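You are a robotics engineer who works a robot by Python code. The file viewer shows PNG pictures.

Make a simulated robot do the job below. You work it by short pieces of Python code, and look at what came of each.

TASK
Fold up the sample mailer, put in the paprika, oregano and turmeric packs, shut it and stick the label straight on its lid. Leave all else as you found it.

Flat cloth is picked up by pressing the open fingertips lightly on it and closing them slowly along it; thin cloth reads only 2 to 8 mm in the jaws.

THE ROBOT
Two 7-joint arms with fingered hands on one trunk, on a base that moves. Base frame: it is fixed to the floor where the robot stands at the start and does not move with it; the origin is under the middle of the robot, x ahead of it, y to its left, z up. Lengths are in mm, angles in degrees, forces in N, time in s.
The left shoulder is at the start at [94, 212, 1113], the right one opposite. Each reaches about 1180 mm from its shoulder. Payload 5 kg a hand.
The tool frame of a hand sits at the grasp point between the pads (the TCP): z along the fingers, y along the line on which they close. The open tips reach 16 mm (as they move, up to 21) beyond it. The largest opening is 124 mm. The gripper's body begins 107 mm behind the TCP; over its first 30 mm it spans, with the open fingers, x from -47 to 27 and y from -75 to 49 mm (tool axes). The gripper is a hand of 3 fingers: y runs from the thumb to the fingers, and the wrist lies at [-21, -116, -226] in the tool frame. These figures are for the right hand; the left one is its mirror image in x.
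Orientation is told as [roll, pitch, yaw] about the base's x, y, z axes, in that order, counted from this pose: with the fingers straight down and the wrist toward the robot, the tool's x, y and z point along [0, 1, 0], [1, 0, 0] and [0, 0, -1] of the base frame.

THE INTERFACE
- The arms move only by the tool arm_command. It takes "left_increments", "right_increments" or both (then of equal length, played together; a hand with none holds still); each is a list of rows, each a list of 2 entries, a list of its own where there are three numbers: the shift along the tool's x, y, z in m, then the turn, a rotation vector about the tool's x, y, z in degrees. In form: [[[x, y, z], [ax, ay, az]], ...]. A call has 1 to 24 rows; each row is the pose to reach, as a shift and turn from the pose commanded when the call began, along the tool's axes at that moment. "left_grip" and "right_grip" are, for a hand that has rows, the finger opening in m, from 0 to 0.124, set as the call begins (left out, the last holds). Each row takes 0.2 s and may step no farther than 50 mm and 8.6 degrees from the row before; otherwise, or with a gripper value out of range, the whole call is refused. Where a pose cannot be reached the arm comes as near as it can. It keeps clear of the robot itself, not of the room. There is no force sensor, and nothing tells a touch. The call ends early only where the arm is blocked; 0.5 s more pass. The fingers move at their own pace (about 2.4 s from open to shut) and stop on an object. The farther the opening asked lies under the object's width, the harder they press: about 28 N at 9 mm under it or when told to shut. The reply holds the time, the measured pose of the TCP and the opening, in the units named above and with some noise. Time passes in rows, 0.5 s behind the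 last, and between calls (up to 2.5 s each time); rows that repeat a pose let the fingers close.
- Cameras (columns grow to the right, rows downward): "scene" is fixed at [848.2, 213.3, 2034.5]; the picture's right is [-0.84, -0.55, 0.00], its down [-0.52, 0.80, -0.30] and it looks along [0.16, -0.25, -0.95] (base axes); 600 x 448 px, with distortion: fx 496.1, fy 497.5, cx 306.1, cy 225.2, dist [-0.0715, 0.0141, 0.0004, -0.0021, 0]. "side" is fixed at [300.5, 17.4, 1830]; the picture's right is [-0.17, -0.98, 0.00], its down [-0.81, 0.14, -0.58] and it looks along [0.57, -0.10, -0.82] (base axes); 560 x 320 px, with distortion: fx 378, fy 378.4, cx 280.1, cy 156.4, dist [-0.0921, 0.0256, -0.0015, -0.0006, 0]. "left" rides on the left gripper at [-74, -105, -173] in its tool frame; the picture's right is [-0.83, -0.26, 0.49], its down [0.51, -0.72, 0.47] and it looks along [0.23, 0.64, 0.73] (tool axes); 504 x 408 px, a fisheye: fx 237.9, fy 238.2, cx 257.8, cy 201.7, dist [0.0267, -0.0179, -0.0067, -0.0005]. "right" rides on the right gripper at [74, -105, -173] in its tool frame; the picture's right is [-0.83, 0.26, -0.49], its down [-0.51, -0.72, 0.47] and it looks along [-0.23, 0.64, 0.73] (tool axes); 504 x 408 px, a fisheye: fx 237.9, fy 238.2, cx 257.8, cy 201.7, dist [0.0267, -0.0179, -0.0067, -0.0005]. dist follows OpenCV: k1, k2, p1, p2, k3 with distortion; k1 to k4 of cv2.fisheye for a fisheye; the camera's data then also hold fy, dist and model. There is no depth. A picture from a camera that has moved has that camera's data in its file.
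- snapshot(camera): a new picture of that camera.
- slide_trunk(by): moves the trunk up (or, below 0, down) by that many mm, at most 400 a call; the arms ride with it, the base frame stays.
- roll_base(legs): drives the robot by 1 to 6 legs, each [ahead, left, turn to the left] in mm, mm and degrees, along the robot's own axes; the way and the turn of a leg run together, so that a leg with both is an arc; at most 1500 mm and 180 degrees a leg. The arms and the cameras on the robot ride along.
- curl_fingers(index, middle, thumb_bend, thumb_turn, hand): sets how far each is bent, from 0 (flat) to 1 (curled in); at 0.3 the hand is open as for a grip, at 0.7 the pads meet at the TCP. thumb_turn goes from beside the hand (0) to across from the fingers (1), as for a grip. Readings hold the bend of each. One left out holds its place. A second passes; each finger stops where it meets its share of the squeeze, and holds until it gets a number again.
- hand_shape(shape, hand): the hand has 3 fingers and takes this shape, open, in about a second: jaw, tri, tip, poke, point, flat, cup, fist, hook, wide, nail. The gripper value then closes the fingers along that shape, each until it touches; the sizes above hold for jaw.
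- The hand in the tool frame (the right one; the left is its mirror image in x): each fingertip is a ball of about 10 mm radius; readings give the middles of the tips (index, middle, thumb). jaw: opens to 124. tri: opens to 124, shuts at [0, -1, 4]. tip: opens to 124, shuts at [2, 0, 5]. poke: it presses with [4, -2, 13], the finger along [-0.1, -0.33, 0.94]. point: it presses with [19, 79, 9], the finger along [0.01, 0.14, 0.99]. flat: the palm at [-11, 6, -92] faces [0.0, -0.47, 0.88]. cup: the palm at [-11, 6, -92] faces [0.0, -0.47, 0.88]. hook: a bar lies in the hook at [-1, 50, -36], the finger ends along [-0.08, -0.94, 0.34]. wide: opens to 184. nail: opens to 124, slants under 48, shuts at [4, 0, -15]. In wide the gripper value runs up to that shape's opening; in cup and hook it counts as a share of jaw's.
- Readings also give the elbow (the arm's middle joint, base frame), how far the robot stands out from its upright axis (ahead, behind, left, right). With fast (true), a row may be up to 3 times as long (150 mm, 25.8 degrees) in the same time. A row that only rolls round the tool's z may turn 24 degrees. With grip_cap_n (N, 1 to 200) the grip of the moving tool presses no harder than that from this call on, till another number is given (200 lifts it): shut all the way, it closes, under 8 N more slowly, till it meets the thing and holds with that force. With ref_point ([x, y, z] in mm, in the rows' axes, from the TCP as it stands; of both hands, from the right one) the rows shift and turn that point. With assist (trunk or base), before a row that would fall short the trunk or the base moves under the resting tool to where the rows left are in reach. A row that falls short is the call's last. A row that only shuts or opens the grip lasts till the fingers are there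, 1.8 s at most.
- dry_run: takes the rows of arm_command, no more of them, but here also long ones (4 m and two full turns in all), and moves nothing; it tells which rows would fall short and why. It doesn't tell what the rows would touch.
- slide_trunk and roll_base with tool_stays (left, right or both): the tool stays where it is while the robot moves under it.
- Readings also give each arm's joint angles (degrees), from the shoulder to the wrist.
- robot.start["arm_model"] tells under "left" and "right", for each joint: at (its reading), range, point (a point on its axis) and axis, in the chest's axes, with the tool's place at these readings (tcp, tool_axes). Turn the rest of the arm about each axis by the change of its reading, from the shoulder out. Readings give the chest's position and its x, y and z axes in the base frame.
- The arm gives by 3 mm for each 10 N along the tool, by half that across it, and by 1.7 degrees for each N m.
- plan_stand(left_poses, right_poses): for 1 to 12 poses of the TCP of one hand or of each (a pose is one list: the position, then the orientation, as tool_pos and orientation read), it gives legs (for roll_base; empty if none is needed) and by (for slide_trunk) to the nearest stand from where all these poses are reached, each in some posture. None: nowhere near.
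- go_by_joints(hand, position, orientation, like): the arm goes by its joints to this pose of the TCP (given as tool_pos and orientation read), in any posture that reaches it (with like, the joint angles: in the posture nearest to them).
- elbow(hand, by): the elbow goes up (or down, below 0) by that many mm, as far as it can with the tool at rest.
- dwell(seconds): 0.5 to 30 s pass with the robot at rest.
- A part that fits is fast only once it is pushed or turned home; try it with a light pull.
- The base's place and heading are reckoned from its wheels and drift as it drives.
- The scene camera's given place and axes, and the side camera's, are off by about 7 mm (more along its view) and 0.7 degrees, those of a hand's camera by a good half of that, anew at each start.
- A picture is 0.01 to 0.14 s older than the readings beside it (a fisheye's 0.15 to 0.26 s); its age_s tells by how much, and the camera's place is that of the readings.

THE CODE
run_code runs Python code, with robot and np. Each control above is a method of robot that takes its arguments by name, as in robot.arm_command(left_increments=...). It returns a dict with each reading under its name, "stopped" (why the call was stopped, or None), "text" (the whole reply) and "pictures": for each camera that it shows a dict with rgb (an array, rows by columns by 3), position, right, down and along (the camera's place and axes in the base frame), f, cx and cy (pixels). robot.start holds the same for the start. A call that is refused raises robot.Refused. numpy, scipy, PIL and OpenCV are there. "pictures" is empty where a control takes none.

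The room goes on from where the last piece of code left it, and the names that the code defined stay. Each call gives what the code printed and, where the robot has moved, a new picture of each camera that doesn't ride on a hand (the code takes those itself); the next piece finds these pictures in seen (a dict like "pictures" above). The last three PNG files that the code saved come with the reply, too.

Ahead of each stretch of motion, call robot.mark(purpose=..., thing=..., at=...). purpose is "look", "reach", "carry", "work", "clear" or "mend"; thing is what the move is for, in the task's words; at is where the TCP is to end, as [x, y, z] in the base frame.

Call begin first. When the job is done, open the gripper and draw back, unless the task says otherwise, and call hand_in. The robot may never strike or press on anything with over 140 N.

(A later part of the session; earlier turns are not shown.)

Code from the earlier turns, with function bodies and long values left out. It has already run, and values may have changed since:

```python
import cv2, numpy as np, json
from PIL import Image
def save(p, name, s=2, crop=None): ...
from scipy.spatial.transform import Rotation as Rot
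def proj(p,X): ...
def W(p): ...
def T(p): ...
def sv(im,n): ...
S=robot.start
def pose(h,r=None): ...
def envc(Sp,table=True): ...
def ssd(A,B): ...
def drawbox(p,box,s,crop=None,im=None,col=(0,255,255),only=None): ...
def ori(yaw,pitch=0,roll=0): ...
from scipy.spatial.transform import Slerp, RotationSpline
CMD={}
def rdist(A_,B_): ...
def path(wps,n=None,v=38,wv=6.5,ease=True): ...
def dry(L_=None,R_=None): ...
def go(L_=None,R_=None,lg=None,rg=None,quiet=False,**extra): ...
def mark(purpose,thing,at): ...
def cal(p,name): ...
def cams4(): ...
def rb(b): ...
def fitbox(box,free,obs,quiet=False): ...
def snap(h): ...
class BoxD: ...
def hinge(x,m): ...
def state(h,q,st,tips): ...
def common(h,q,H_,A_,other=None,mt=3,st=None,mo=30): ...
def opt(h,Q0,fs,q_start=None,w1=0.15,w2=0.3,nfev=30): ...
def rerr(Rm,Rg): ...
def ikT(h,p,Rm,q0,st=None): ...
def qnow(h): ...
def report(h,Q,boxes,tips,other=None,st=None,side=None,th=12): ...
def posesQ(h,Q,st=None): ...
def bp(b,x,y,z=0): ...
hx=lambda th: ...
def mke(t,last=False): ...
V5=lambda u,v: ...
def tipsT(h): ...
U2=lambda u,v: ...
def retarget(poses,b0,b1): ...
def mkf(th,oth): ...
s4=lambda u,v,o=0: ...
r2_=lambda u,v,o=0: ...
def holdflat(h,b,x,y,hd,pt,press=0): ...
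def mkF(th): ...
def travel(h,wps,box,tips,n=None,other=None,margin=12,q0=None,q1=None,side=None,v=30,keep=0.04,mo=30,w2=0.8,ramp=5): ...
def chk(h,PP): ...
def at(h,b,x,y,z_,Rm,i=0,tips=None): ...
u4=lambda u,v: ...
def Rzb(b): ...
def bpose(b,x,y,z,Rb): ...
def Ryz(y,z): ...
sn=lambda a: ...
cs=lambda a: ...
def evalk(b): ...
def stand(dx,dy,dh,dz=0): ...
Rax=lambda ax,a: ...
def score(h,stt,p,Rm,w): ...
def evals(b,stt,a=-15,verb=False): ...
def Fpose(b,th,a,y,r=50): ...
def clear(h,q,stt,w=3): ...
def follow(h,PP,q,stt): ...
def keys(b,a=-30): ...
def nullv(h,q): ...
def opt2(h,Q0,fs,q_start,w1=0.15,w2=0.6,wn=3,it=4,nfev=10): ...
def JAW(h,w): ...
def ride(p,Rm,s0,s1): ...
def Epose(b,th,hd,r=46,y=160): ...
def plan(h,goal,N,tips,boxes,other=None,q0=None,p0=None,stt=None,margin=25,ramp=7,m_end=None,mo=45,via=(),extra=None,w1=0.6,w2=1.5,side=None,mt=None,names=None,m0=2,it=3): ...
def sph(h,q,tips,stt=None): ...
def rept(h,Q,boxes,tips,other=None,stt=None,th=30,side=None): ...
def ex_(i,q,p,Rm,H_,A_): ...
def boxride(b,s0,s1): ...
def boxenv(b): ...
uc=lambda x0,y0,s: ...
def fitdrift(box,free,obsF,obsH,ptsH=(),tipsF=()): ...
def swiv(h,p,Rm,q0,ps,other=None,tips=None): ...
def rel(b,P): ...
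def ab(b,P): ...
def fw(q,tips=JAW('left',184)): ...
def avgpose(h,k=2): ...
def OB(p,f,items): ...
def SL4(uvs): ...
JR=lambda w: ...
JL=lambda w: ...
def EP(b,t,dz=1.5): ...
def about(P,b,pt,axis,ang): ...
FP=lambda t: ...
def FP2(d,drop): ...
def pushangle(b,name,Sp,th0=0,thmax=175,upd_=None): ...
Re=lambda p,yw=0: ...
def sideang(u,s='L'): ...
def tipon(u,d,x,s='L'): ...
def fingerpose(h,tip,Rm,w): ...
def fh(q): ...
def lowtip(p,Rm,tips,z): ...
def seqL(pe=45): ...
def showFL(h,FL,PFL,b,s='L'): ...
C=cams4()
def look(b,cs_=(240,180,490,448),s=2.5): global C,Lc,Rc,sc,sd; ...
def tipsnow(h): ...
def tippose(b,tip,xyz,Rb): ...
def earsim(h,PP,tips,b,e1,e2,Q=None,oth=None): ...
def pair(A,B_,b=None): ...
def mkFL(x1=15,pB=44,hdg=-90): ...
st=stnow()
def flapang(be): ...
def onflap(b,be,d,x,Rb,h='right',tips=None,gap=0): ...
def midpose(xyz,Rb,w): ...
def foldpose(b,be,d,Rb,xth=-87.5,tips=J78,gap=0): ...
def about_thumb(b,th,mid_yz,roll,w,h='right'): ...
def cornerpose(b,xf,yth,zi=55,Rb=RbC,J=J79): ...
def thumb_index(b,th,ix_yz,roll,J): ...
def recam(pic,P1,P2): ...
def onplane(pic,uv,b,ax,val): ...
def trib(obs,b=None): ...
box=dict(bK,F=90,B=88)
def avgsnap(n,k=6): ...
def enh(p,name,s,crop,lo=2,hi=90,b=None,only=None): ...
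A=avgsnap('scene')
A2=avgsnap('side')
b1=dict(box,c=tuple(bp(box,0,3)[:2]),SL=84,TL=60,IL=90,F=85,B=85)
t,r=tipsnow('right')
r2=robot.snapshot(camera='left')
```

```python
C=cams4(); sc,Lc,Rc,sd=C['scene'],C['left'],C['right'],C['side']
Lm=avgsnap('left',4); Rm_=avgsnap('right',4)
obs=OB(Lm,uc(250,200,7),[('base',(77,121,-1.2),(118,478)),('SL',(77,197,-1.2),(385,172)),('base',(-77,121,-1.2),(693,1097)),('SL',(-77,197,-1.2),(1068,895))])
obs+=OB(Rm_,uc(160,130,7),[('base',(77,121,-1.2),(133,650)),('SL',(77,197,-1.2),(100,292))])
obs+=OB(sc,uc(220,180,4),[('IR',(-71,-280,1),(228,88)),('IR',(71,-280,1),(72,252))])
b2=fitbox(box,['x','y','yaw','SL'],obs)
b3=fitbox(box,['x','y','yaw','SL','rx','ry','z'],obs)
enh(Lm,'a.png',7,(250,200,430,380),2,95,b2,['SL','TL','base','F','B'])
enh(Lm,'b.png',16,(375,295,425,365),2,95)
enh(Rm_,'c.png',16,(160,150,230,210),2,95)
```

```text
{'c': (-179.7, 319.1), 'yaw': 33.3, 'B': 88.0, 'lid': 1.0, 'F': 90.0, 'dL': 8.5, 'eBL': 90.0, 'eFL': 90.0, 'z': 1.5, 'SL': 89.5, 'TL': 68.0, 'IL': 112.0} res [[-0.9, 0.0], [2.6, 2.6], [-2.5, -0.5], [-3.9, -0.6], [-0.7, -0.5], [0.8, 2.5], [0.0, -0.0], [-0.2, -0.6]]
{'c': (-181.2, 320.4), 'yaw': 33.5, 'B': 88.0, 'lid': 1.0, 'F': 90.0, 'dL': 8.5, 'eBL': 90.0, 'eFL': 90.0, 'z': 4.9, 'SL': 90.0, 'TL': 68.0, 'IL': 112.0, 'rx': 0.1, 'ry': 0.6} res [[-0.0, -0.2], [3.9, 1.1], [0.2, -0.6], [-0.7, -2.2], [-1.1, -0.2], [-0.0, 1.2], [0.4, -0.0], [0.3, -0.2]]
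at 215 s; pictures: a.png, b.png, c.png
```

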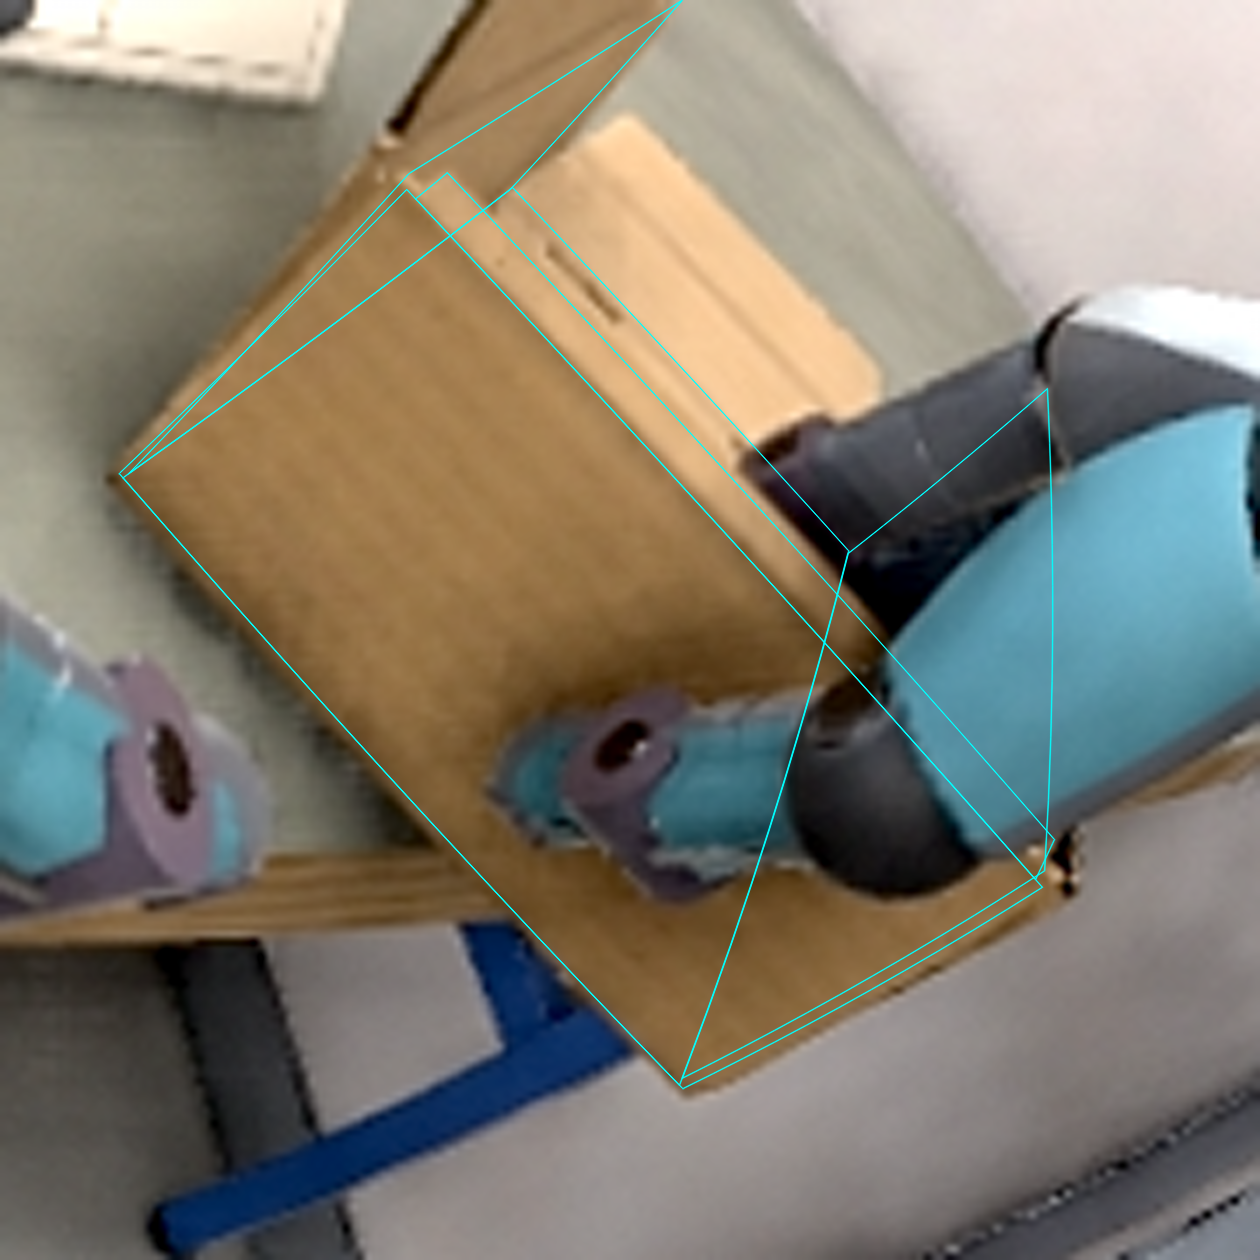

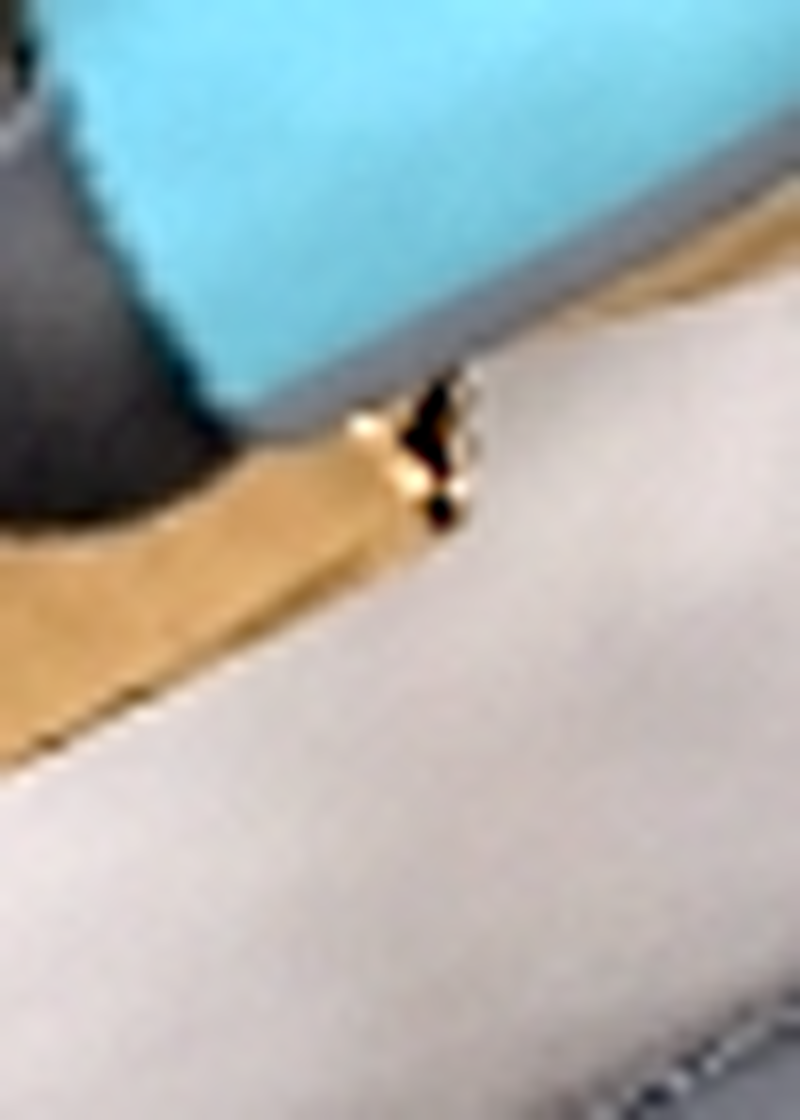

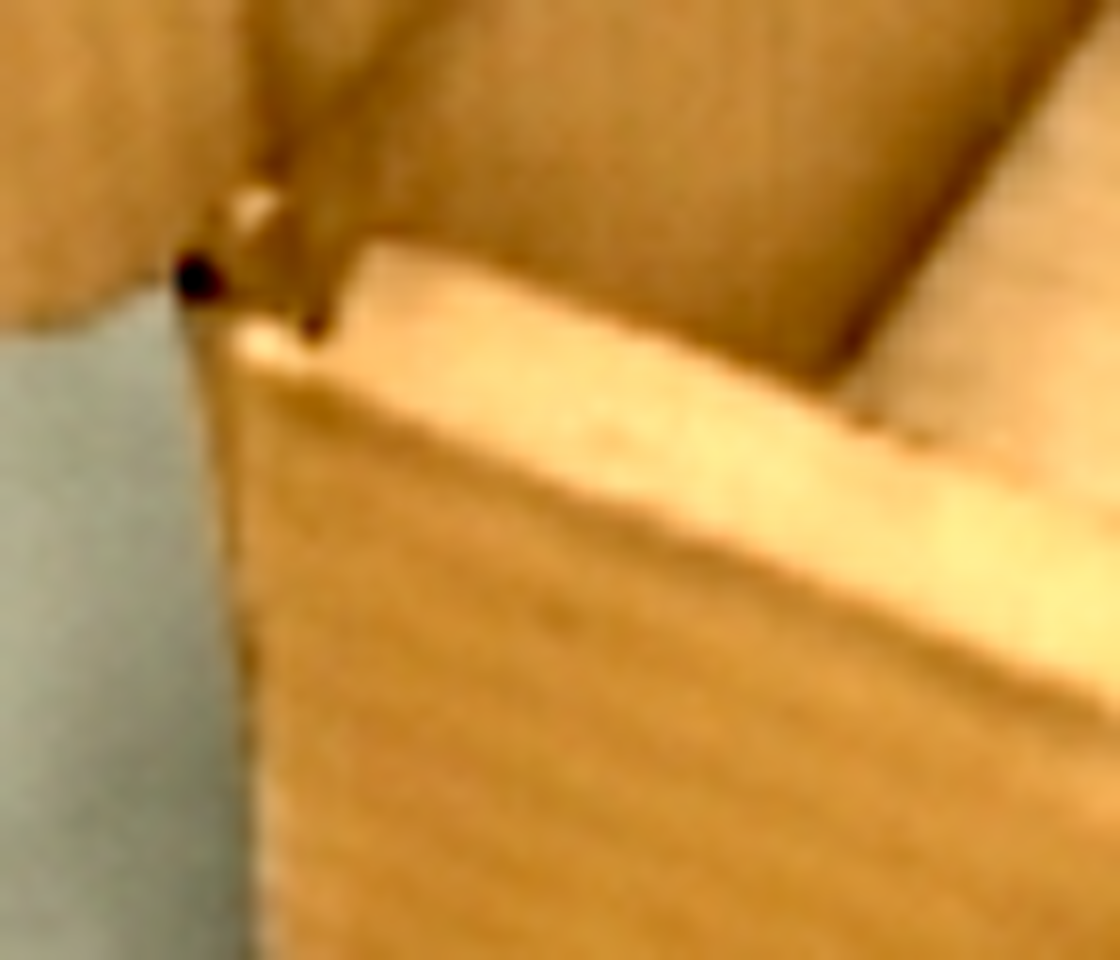

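```python
box=dict(b2,SL=90,B=86,F=86,lid=-3)
tR=np.array([rel(box,(x,np.eye(3)))[0] for x in t]); print(tR.round(1))
pR,RR=pose('right'); tipsR=(t-pR)@RR; print(tipsR.round(1))
# lid/dust flap fit
obs2=OB(sc,uc(220,180,4),[('dL',(250,178,0),(662,780))])+OB(Rm_,uc(0,0,2.5),[('dL',(272,178,0),(230,108))])+OB(Lm,uc(0,0,2.5),[('tuck',(368,100,0),(1035,158))])
b4=fitbox(box,['lid','dL'],obs2)
sv(drawbox(Rc,b4,2.5),'a.png'); sv(drawbox(Lc,b4,2.5),'b.png')
```

```text
[[ -0.4 103.6  35. ]
 [-23.7 104.1  29. ]
 [ -8.4 129.7  38. ]]
[[  5.6  26.2   5.2]
 [-18.5  24.6   4.4]
 [ -0.   -0.2   0.3]]
{'c': (-179.7, 319.1), 'yaw': 33.3, 'B': 86.0, 'lid': -3.2, 'F': 86.0, 'dL': 10.3, 'eBL': 90.0, 'eFL': 90.0, 'z': 1.5, 'SL': 90.0, 'TL': 68.0, 'IL': 112.0} res [[3.3, -1.8], [-0.2, 10.4], [0.3, -2.2]]
at 215 s; pictures: a.png, b.png
```

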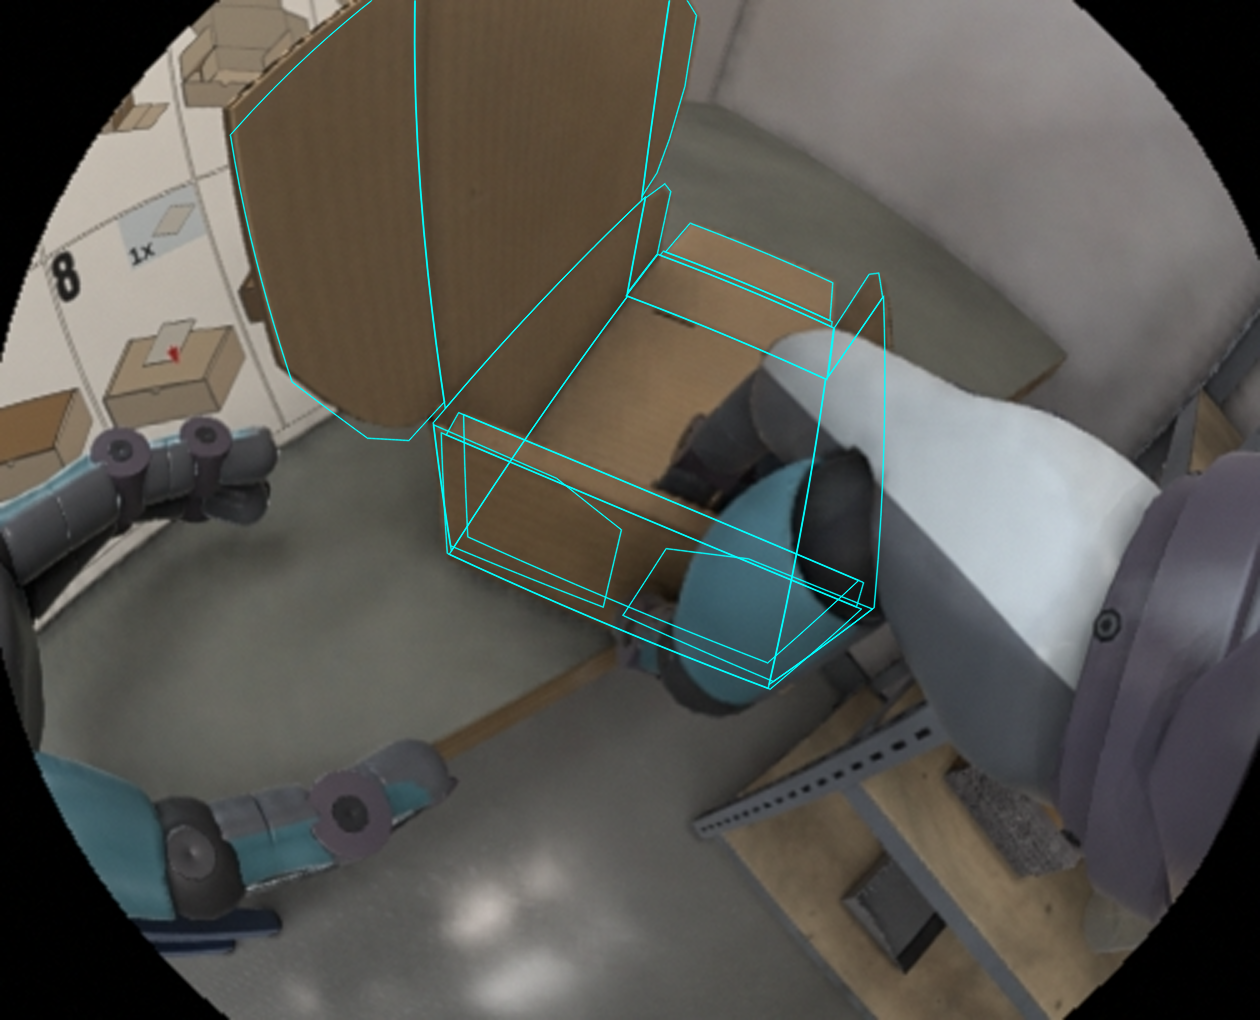

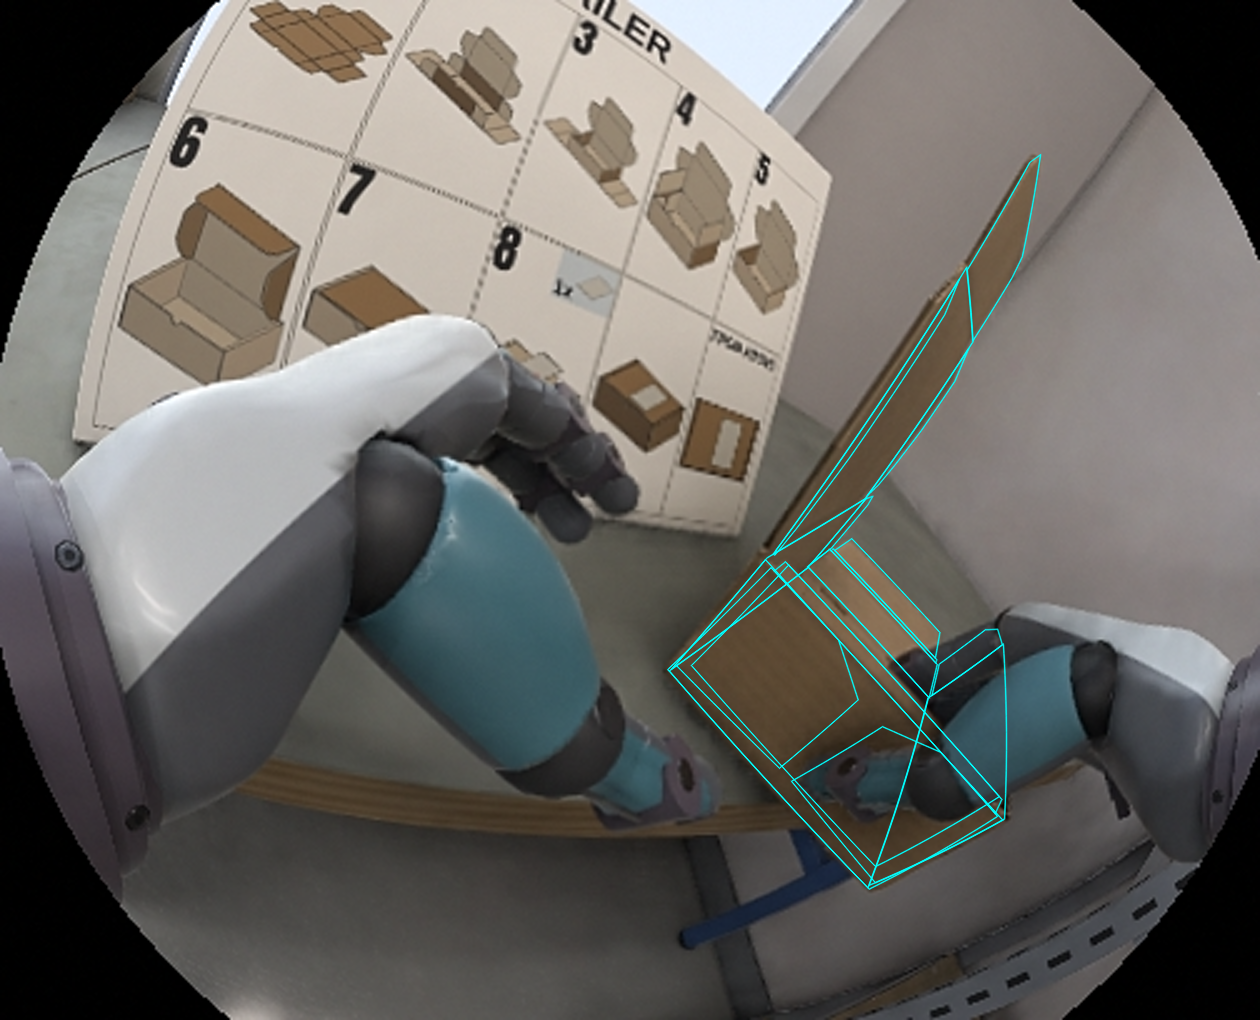

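```python
box=b4
tR0=np.array([[8,25,5],[-16,24,5],[0,-1,2.]])
oR=sph('right',qnow('right'),tR0)
qL=qnow('left'); pL0=CMD['left']
res=[]
for w,which in ((0,'thumb'),(30,'fing')):
  tp=JAW('left',w); tip=tp[2] if which=='thumb' else tp[:2].mean(0)
  for x in (40,48):
    for hd in (-100,-90,-80):
        for pit in (15,30,45,60):
            for ro in (-15,0,15):
                P=tippose(box,tip,(x,116,88),ori(hd,pit,ro))
                Q,e=follow('left',path([pL0,P],n=14,ease=False),qL,st); q=Q[-1]
                p,Rm,H_,A_=state('left',q,st,tp); Sp=np.r_[H_,A_[2:]]
                bd=BoxD(box,['dL','lid','B']); d=bd.d(Sp,None).min(1)
                res.append((min(d[0],ssd(Sp,oR)),which,x,hd,pit,ro,round(d[0]),round(ssd(Sp,oR)),round(envc(Sp)['board']),round(e,1),q.round().astype(int).tolist()))
res.sort(key=lambda r:-r[0])
for r in res[:30]: print(r[1:])
```

```text
('fing', 40, -80, 60, 0, 18, 20, 150, np.float64(0.0), [53, 39, -63, 105, -54, -59, 98])
('fing', 40, -80, 45, 0, 18, 23, 150, np.float64(0.0), [60, 42, -66, 111, -29, -63, 85])
('fing', 40, -100, 45, -15, 18, 17, 144, np.float64(0.0), [66, 50, -72, 110, -28, -41, 77])
('thumb', 40, -80, 60, 0, 16, 24, 150, np.float64(0.0), [56, 39, -63, 106, -50, -58, 96])
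('thumb', 48, -90, 60, -15, 16, 21, 138, np.float64(0.0), [59, 45, -66, 106, -52, -46, 89])
('thumb', 48, -90, 45, -15, 16, 15, 147, np.float64(0.0), [68, 45, -71, 109, -24, -53, 73])
('thumb', 40, -100, 60, -15, 15, 15, 125, np.float64(0.0), [58, 47, -64, 104, -58, -34, 97])
('fing', 40, -100, 60, -15, 15, 20, 124, np.float64(0.3), [54, 47, -63, 104, -65, -34, 101])
('thumb', 40, -80, 45, 0, 15, 14, 147, np.float64(0.0), [64, 42, -66, 109, -25, -62, 84])
('fing', 40, -90, 45, -15, 19, 14, 151, np.float64(0.0), [64, 46, -71, 111, -28, -54, 74])
('thumb', 48, -80, 60, -15, 14, 17, 149, np.float64(0.0), [59, 41, -67, 106, -49, -59, 83])
('fing', 40, -90, 60, -15, 19, 14, 143, np.float64(0.0), [55, 44, -66, 106, -56, -47, 91])
('thumb', 40, -90, 60, -15, 24, 13, 140, np.float64(0.0), [59, 44, -66, 106, -52, -47, 88])
('fing', 40, -90, 45, 0, 12, 26, 149, np.float64(0.0), [61, 47, -67, 111, -27, -50, 87])
('thumb', 40, -100, 45, -15, 19, 12, 139, np.float64(0.0), [70, 49, -74, 108, -24, -41, 75])
('fing', 48, -100, 30, -15, 11, 14, 144, np.float64(0.0), [77, 50, -78, 112, 0, -50, 61])
('fing', 48, -100, 45, -15, 11, 25, 139, np.float64(0.0), [66, 51, -72, 110, -28, -40, 77])
('thumb', 48, -100, 45, -15, 11, 19, 136, np.float64(0.0), [70, 49, -73, 108, -24, -40, 75])
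('fing', 48, -90, 60, -15, 11, 21, 137, np.float64(0.0), [55, 45, -65, 106, -57, -46, 92])
('fing', 48, -90, 45, -15, 11, 21, 145, np.float64(0.0), [64, 47, -71, 111, -28, -54, 74])
('thumb', 40, -90, 45, -15, 23, 11, 150, np.float64(0.0), [68, 45, -71, 109, -24, -54, 72])
('fing', 48, -80, 60, -15, 11, 12, 141, np.float64(0.0), [56, 41, -67, 106, -53, -59, 85])
('fing', 48, -80, 45, -15, 11, 16, 146, np.float64(0.0), [64, 42, -70, 111, -28, -67, 73])
('fing', 40, -100, 30, -15, 19, 10, 151, np.float64(0.0), [77, 49, -78, 112, 0, -50, 61])
('thumb', 48, -80, 45, -15, 12, 10, 145, np.float64(0.0), [67, 41, -70, 109, -25, -66, 71])
('fing', 48, -80, 60, 0, 10, 27, 144, np.float64(0.0), [52, 40, -63, 105, -54, -58, 98])
('fing', 48, -80, 45, 0, 10, 30, 144, np.float64(0.0), [60, 42, -66, 111, -28, -62, 86])
('thumb', 40, -90, 60, 0, 10, 26, 139, np.float64(0.3), [55, 43, -61, 105, -52, -46, 101])
('fing', 40, -90, 60, 0, 9, 27, 144, np.float64(0.3), [52, 43, -61, 105, -57, -46, 104])
('thumb', 40, -80, 60, -15, 21, 9, 153, np.float64(0.0), [59, 40, -67, 106, -49, -59, 82])
at 215 s; pictures: none, as the robot has not moved
```

```python
tpL=JAW('left',30); tipF=tpL[:2].mean(0); RbP=ori(-86,45,0)
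offL=np.array([1.5,-1,-1.3])
def Lpress(x,y,z):
    p,Rm=tippose(box,tipF,(x,y,z),RbP); return p-offL,Rm
goal=Lpress(40,114,103)
N=15; tips=[JAW('left',max(30,100-10.4*(i+1))) for i in range(N)]
Q,PP=plan('left',goal,N,np.array(tips),box,other=oR,p0=CMD['left'],margin=25,m_end=10,mo=35,m0=15)
rept('left',Q,box,np.array(tips),other=oR); print(chk('left',PP)); dry(PP,None)
```

```text
cost 452 ikerr 0.0 step 62 8.8
0 [78, 201, 57] [37, 46, -44, 116, -27, -51, 140] table:41 oth:71 | 
1 [67, 209, 54] [37, 47, -47, 116, -30, -50, 136] table:44 oth:78 | 
2 [58, 218, 50] [38, 49, -49, 117, -33, -48, 131] table:44 | 
3 [50, 227, 46] [39, 50, -52, 118, -35, -47, 127] table:42 oth:71 | 
4 [43, 237, 41] [40, 51, -54, 118, -38, -45, 122] table:38 oth:67 | 
5 [39, 245, 36] [41, 53, -56, 119, -40, -44, 118] table:34 oth:68 | 
6 [35, 252, 31] [42, 54, -58, 119, -42, -43, 113] table:33 oth:73 | 
7 [33, 257, 28] [43, 54, -60, 119, -44, -42, 109] table:34 oth:74 | 
8 [33, 257, 26] [44, 55, -62, 119, -46, -41, 104] table:36 oth:73 | 
9 [35, 250, 29] [46, 55, -63, 118, -46, -41, 100] table:38 oth:67 | 
10 [38, 232, 37] [48, 54, -64, 117, -46, -41, 96] table:30 oth:53 | 
11 [42, 200, 55] [51, 52, -64, 115, -45, -42, 92] table:26 oth:33 | dL:23#16
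12 [37, 149, 90] [56, 48, -63, 112, -41, -44, 88] oth:22 | lid:30#19 eBL:22#13 SL:19#13 TL:19#13 IL:20#13 dL:18#14
13 [43, 133, 91] [58, 46, -63, 111, -34, -49, 85] oth:26 | B:27#19 lid:16#19 eBL:19#26 SL:17#26 TL:14#13 IL:14#13 dL:14#14
14 [34, 136, 90] [59, 44, -63, 112, -26, -55, 82] oth:16 | B:28#19 lid:23#19 eBL:16#19 SL:15#19 TL:12#13 IL:12#13 dL:19#14
(62, np.float64(8.8))
  dry: every row is in reach
at 215 s; pictures: scene, side
```

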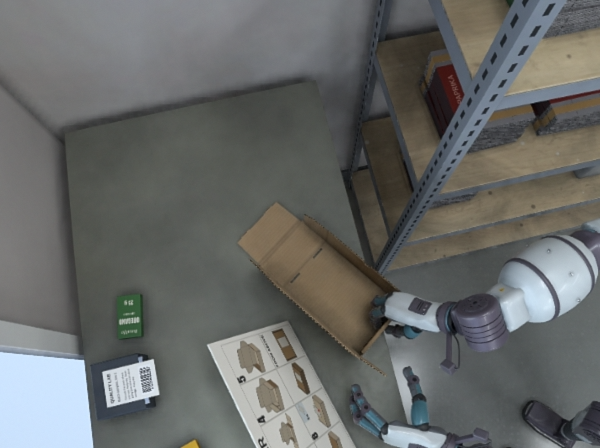

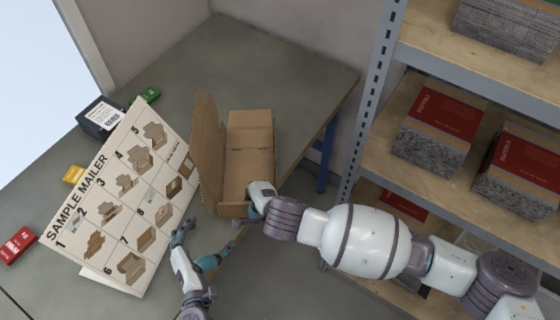

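```python
P0=CMD['left']; print(rel(box,P0)[0].round(),rel(box,goal)[0].round())
def blendR(R0_,R1_,f): return Slerp([0,1],Rot.from_matrix([R0_,R1_]))(f).as_matrix()
def curve(P0,P1,ctrl,n,rf=1.0,ease=True):
    """Bezier through control points (T frame); the turn is done at the share rf of the way"""
    pts=np.array([P0[0],*ctrl,P1[0]],float); out=[]
    for i in range(1,n+1):
        u=i/n; u=u-0.6*np.sin(2*np.pi*u)/(2*np.pi) if ease else u
        q=pts.copy()
        while len(q)>1: q=q[:-1]*(1-u)+q[1:]*u
        f=min(i/n/rf,1); f=f-0.2*np.sin(2*np.pi*f)/(2*np.pi)
        out.append((q[0],blendR(P0[1],P1[1],f)))
    return out
print(rdist(P0[1],goal[1]))
N=16; PP=curve(P0,goal,[bp(box,55,235,65),bp(box,38,215,105)],N,rf=0.85); tips=np.array([JAW('left',max(30,100-10.4*i)) for i in range(N)])
Q,e=follow('left',PP,qL,st); rept('left',Q,box,tips,other=oR); print(chk('left',PP),e)
```

```text
[ 91. 192.  59.] [ 34. 136.  90.]
74.40955054109594
0 [88, 195, 59] [37, 45, -43, 116, -25, -53, 142] table:41 oth:68 | 
1 [85, 199, 60] [37, 46, -44, 116, -26, -53, 139] table:45 oth:72 | 
2 [81, 203, 61] [38, 46, -46, 117, -27, -54, 135] table:44 oth:75 | 
3 [76, 207, 64] [39, 47, -47, 118, -28, -55, 131] table:45 oth:77 | 
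4 [69, 211, 67] [41, 48, -49, 119, -29, -56, 127] oth:78 | dL:27#13
5 [63, 214, 71] [42, 48, -51, 120, -29, -57, 121] oth:77 | dL:24#12
6 [56, 214, 77] [44, 49, -53, 120, -29, -58, 116] oth:70 | dL:15#10
7 [50, 210, 82] [47, 49, -56, 121, -29, -59, 110] oth:58 | dL:9#10
8 [45, 202, 87] [49, 49, -57, 120, -28, -59, 104] oth:42 | dL:7#10
9 [42, 192, 91] [52, 48, -59, 119, -28, -59, 99] oth:28 | dL:-7#16
10 [39, 180, 93] [55, 47, -61, 118, -27, -58, 94] oth:18 | dL:-5#16
11 [37, 169, 93] [57, 47, -62, 117, -27, -58, 90] oth:13 | SL:29#19 TL:29#19 dL:3#15
12 [36, 158, 93] [59, 46, -64, 115, -26, -57, 86] oth:12 | eBL:24#19 SL:22#13 TL:22#13 IL:25#13 dL:11#14
13 [35, 149, 92] [60, 46, -65, 114, -26, -56, 84] oth:14 | lid:27#19 eBL:20#19 SL:18#13 TL:18#13 IL:19#13 dL:16#14
14 [34, 143, 91] [60, 45, -65, 113, -26, -56, 84] oth:15 | B:29#19 lid:24#19 eBL:17#19 SL:16#13 TL:14#13 IL:14#13 dL:18#14
15 [34, 137, 90] [61, 45, -65, 112, -26, -55, 84] oth:16 | B:28#19 lid:23#19 eBL:16#19 SL:15#19 TL:12#13 IL:12#13 dL:19#14
(12, np.float64(6.5)) 0.19059893380368004
at 215 s; pictures: none, as the robot has not moved
```

```python
RbP=ori(-86,48,0); goal=Lpress(42,114,103)
best=[]
for c1 in ((50,255,60),(60,260,50),(45,245,70),(60,275,60)):
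  for c2 in ((30,250,90),(35,240,80),(30,265,85),(38,250,70)):
    for rf in (0.68,0.75):
        N=17; PP=curve(P0,goal,[bp(box,*c1),bp(box,*c2)],N,rf=rf); tips=np.array([JAW('left',max(30,100-10.4*i)) for i in range(N)])
        Q,e=follow('left',PP,qL,st); bd=BoxD(box,['dL','lid','SL','TL']); m1=m2=99
        for q,tp in zip(Q[:-3],tips):
            p,Rm,H_,A_=state('left',q,st,tp); Sp=np.r_[H_,A_[2:]]; m1=min(m1,bd.d(Sp,None).min()); m2=min(m2,ssd(Sp,oR))
        best.append((round(min(m1,m2)),round(m1),round(m2),c1,c2,rf,chk('left',PP)))
best.sort(key=lambda r:-r[0]); [print(b) for b in best[:8]]
_,_,_,c1,c2,rf,_=best[0]; PP=curve(P0,goal,[bp(box,*c1),bp(box,*c2)],N,rf=rf); Q,e=follow('left',PP,qL,st); rept('left',Q,box,tips,other=oR)
print(pair(sph('left',Q[-1],tips[-1]),oR))
```

```text
(12, 12, 14, (45, 245, 70), (30, 250, 90), 0.68, (14, np.float64(7.7)))
(11, 11, 14, (50, 255, 60), (30, 250, 90), 0.68, (15, np.float64(7.7)))
(11, 11, 15, (50, 255, 60), (30, 265, 85), 0.68, (16, np.float64(7.7)))
(11, 11, 15, (45, 245, 70), (30, 265, 85), 0.68, (15, np.float64(7.7)))
(11, 11, 14, (60, 275, 60), (30, 250, 90), 0.68, (16, np.float64(7.7)))
(10, 10, 15, (50, 255, 60), (30, 265, 85), 0.75, (16, np.float64(7.0)))
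(10, 10, 15, (60, 260, 50), (30, 250, 90), 0.68, (15, np.float64(7.7)))
(10, 10, 15, (60, 260, 50), (30, 265, 85), 0.68, (16, np.float64(7.7)))
0 [88, 196, 59] [37, 45, -43, 116, -26, -53, 142] table:42 oth:69 | 
1 [84, 200, 60] [37, 46, -45, 116, -27, -54, 138] table:45 oth:73 | 
2 [79, 205, 62] [38, 47, -46, 117, -29, -55, 134] table:43 oth:77 | 
3 [73, 211, 64] [39, 47, -48, 118, -30, -56, 129] table:44 | dL:30#13
4 [67, 218, 66] [41, 48, -51, 119, -32, -57, 124]  | dL:29#13
5 [60, 223, 69] [42, 49, -53, 120, -33, -58, 118] oth:78 | dL:28#10
6 [53, 227, 73] [44, 49, -55, 121, -34, -59, 112] oth:69 | dL:28#10
7 [47, 228, 77] [46, 50, -58, 122, -35, -59, 105] oth:55 | 
8 [42, 224, 80] [48, 50, -60, 122, -35, -59, 100] oth:41 | dL:28#16
9 [38, 216, 83] [50, 49, -61, 121, -35, -59, 94] oth:29 | dL:21#16
10 [36, 205, 86] [52, 49, -63, 120, -34, -58, 90] oth:19 | dL:15#16
11 [35, 191, 87] [54, 48, -63, 119, -34, -57, 87] oth:14 | dL:12#16
12 [35, 177, 89] [55, 47, -63, 117, -33, -57, 87] oth:14 | dL:12#16
13 [35, 164, 89] [56, 46, -63, 115, -32, -56, 86] oth:14 | eBL:26#13 SL:24#13 TL:24#13 IL:28#13 dL:13#15
14 [35, 153, 89] [57, 45, -63, 114, -32, -55, 86] oth:17 | lid:29#19 eBL:20#13 SL:18#13 TL:18#13 IL:20#13 dL:14#14
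15 [36, 144, 89] [58, 45, -63, 113, -31, -55, 86] oth:20 | B:28#19 lid:24#19 eBL:17#19 SL:15#13 TL:14#13 IL:14#13 dL:15#14
16 [36, 136, 89] [58, 44, -63, 111, -31, -54, 86] oth:23 | B:27#19 lid:21#19 eBL:16#19 SL:15#19 TL:12#13 IL:12#13 dL:16#14
(23, 3, [37, 246, 161], 6, [7, 245, 235])
at 215 s; pictures: none, as the robot has not moved
```

```python
mark('reach','top of the near side wall of the mailer',goal[0])
go(PP,[CMD['right']]*len(PP),lg=30,grip_cap_n=9)
C=cams4(); sc,Lc,Rc,sd=C['scene'],C['left'],C['right'],C['side']
def btips(h,b=None):
    p,Rm=pose(h); return np.array([rel(b or box,(p+Rm@np.array(x),np.eye(3)))[0] for x in S[h+'_fingertips']]).round(1)
print(btips('left'),btips('right'))
sv(drawbox(Lc,box,2.5,only=['SL','TL','B','F','base']),'a.png'); save(Rc,'b.png',6,(140,90,340,290)); save(sc,'c.png',8,(325,280,445,400))
```

```text
t 219.4 stopped: None base [-22.6, -51.3, -0.2]
left T [-224.9  450.3   89.2] [  0.2 -47.9 -53. ] w 31.6 wide q [ 58  44 -63 112 -31 -54  85] elb [-255. 1088.  172.]
right T [-257.7  422.6   37.8] [ 16.3  -0.2 -53.9] w 14.6 jaw q [ 80  25 -73  95  30 -69  80] elb [-827.  372.  230.]
  left meas-cmd [-0.7 -1.9  0. ] [ 0.2 -0.  -0.2] tips [[-8, 24, 5], [15, 24, 5], [0, -26, 3]]
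  right meas-cmd [-0.7  1.5  3.2] [ 0.  -0.4 -0.1] tips [[7, 24, 4], [-15, 22, 4], [1, -3, 2]]
[[ 27.2 114.3 103.3]
 [ 50.3 115.6 104.2]
 [ 33.4 149.8  68.2]] [[  0.9 105.8  36.5]
 [-20.2 107.1  30. ]
 [ -6.9 132.4  36.3]]
at 219 s; pictures: scene, side, a.png, b.png, c.png
```

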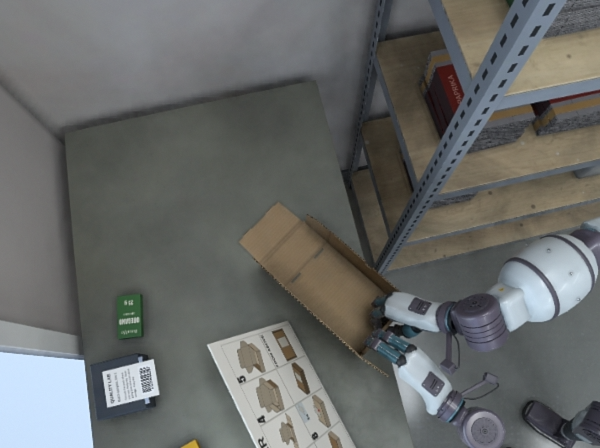

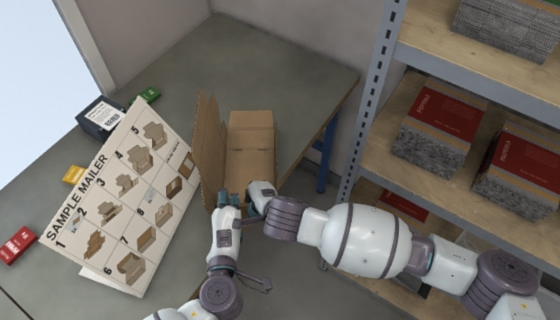

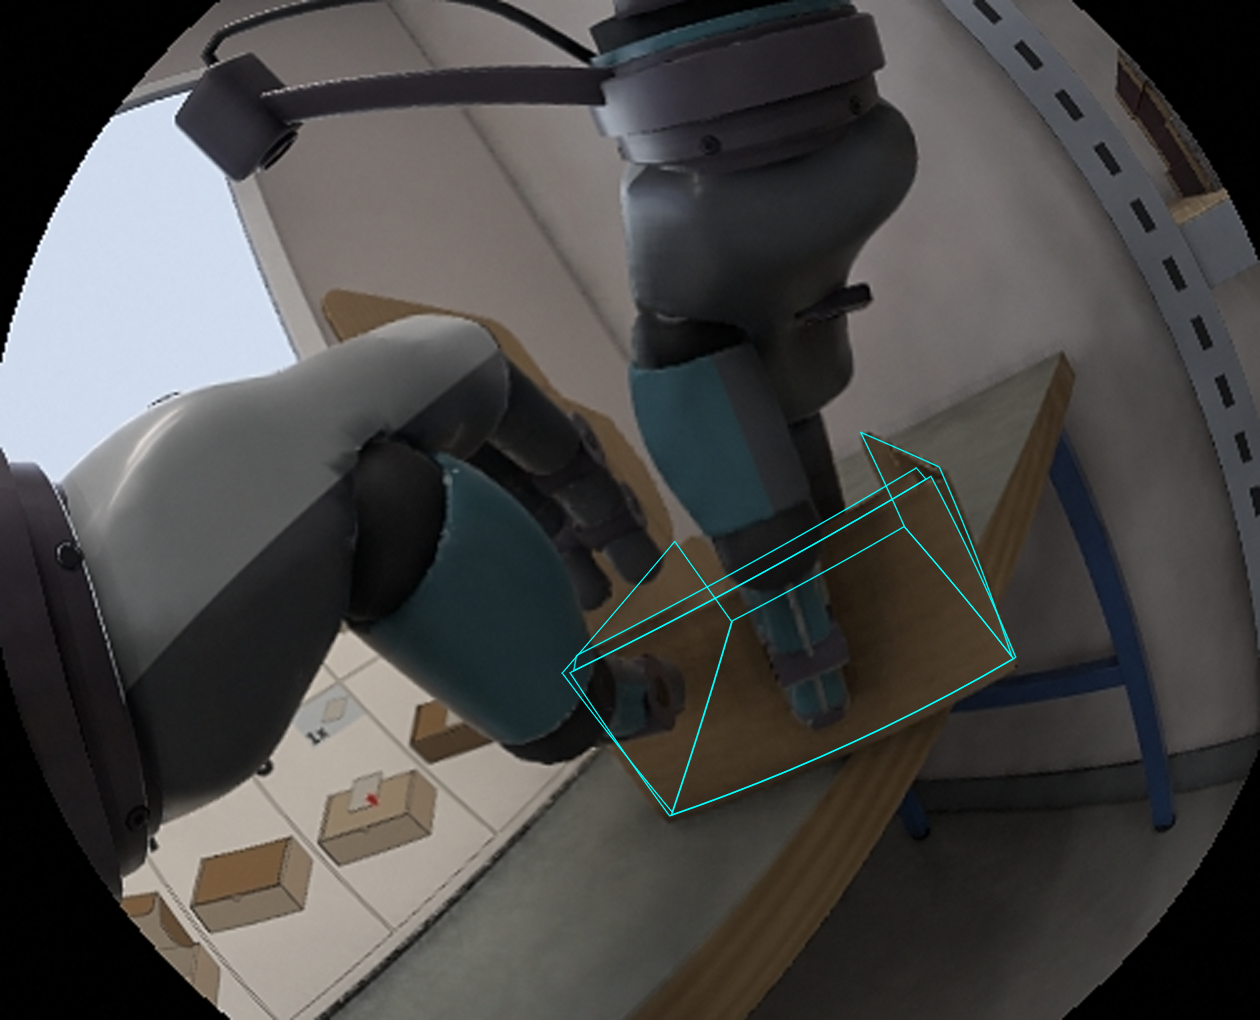

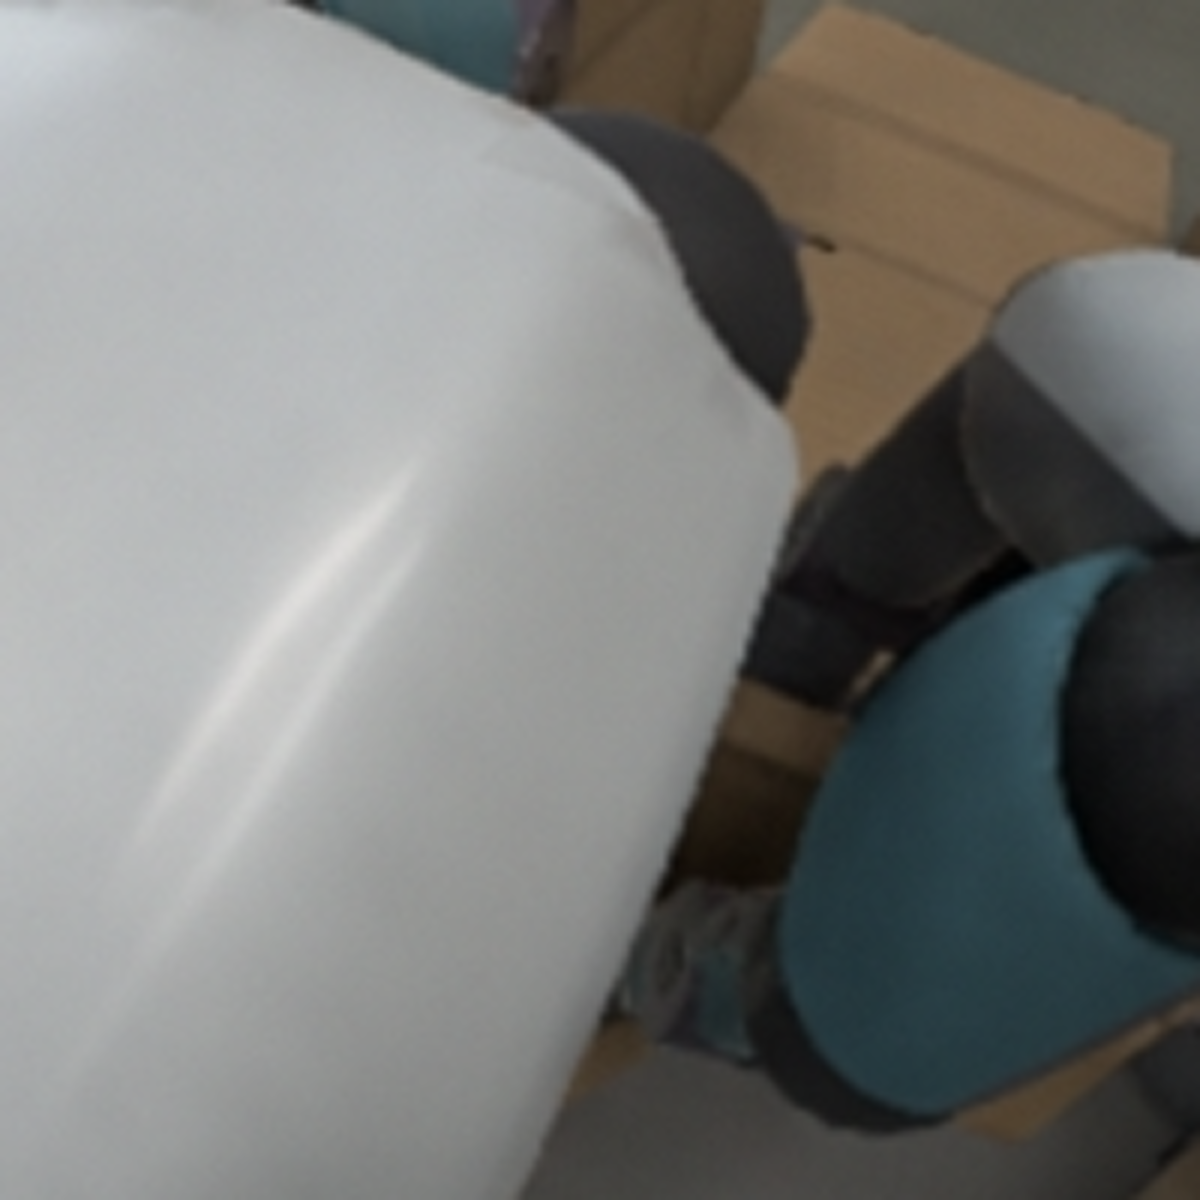

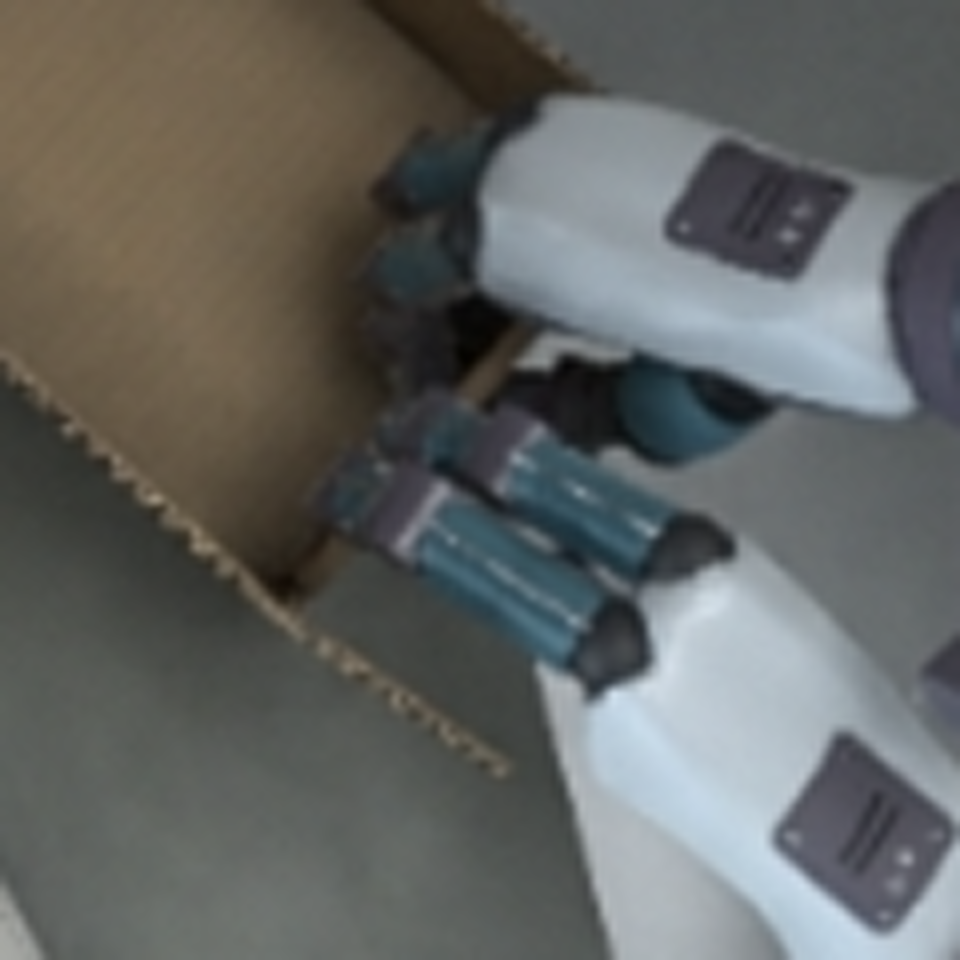

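```python
A=avgsnap('scene',8); Lm=avgsnap('left',4)
cr=(350,315,410,375); s=16
def enh2(p,s,crop,lo=2,hi=90):
    x0,y0,x1,y1=crop; im=np.array(p['rgb'],np.float32)[y0:y1,x0:x1]
    g=im.mean(2); a,c=np.percentile(g,[lo,hi]); im=np.clip((im-a*0.8)/(c-a*0.8),0,1.2)/1.2
    im=cv2.resize((im**0.8*255).astype(np.float32),None,fx=s,fy=s,interpolation=cv2.INTER_CUBIC); return np.ascontiguousarray(np.clip(im,0,255).astype(np.uint8))
def drawtips(im,p,s,crop,hs=('left','right')):
    for h in hs:
        pp,Rm=pose(h)
        for x in S[h+'_fingertips']:
            X=W(pp+Rm@np.array(x)); uv=proj(p,X)[0]; r=10/np.linalg.norm(X-p['position'])*p['f']
            c=(uv-crop[:2]+.5)*s; cv2.circle(im,(int(c[0]),int(c[1])),int(r*s),(255,0,0),1,cv2.LINE_AA)
    return im
im=enh2(A,s,cr,2,80); drawbox(A,box,s,cr,im=im,only=['TL','B']); drawtips(im,A,s,cr); sv(im,'a.png')
cr2=(220,160,420,340); im=enh2(Lm,6,cr2,2,90); drawtips(im,Lm,6,cr2); sv(im,'b.png')
```

```text
at 219 s; pictures: a.png, b.png
```

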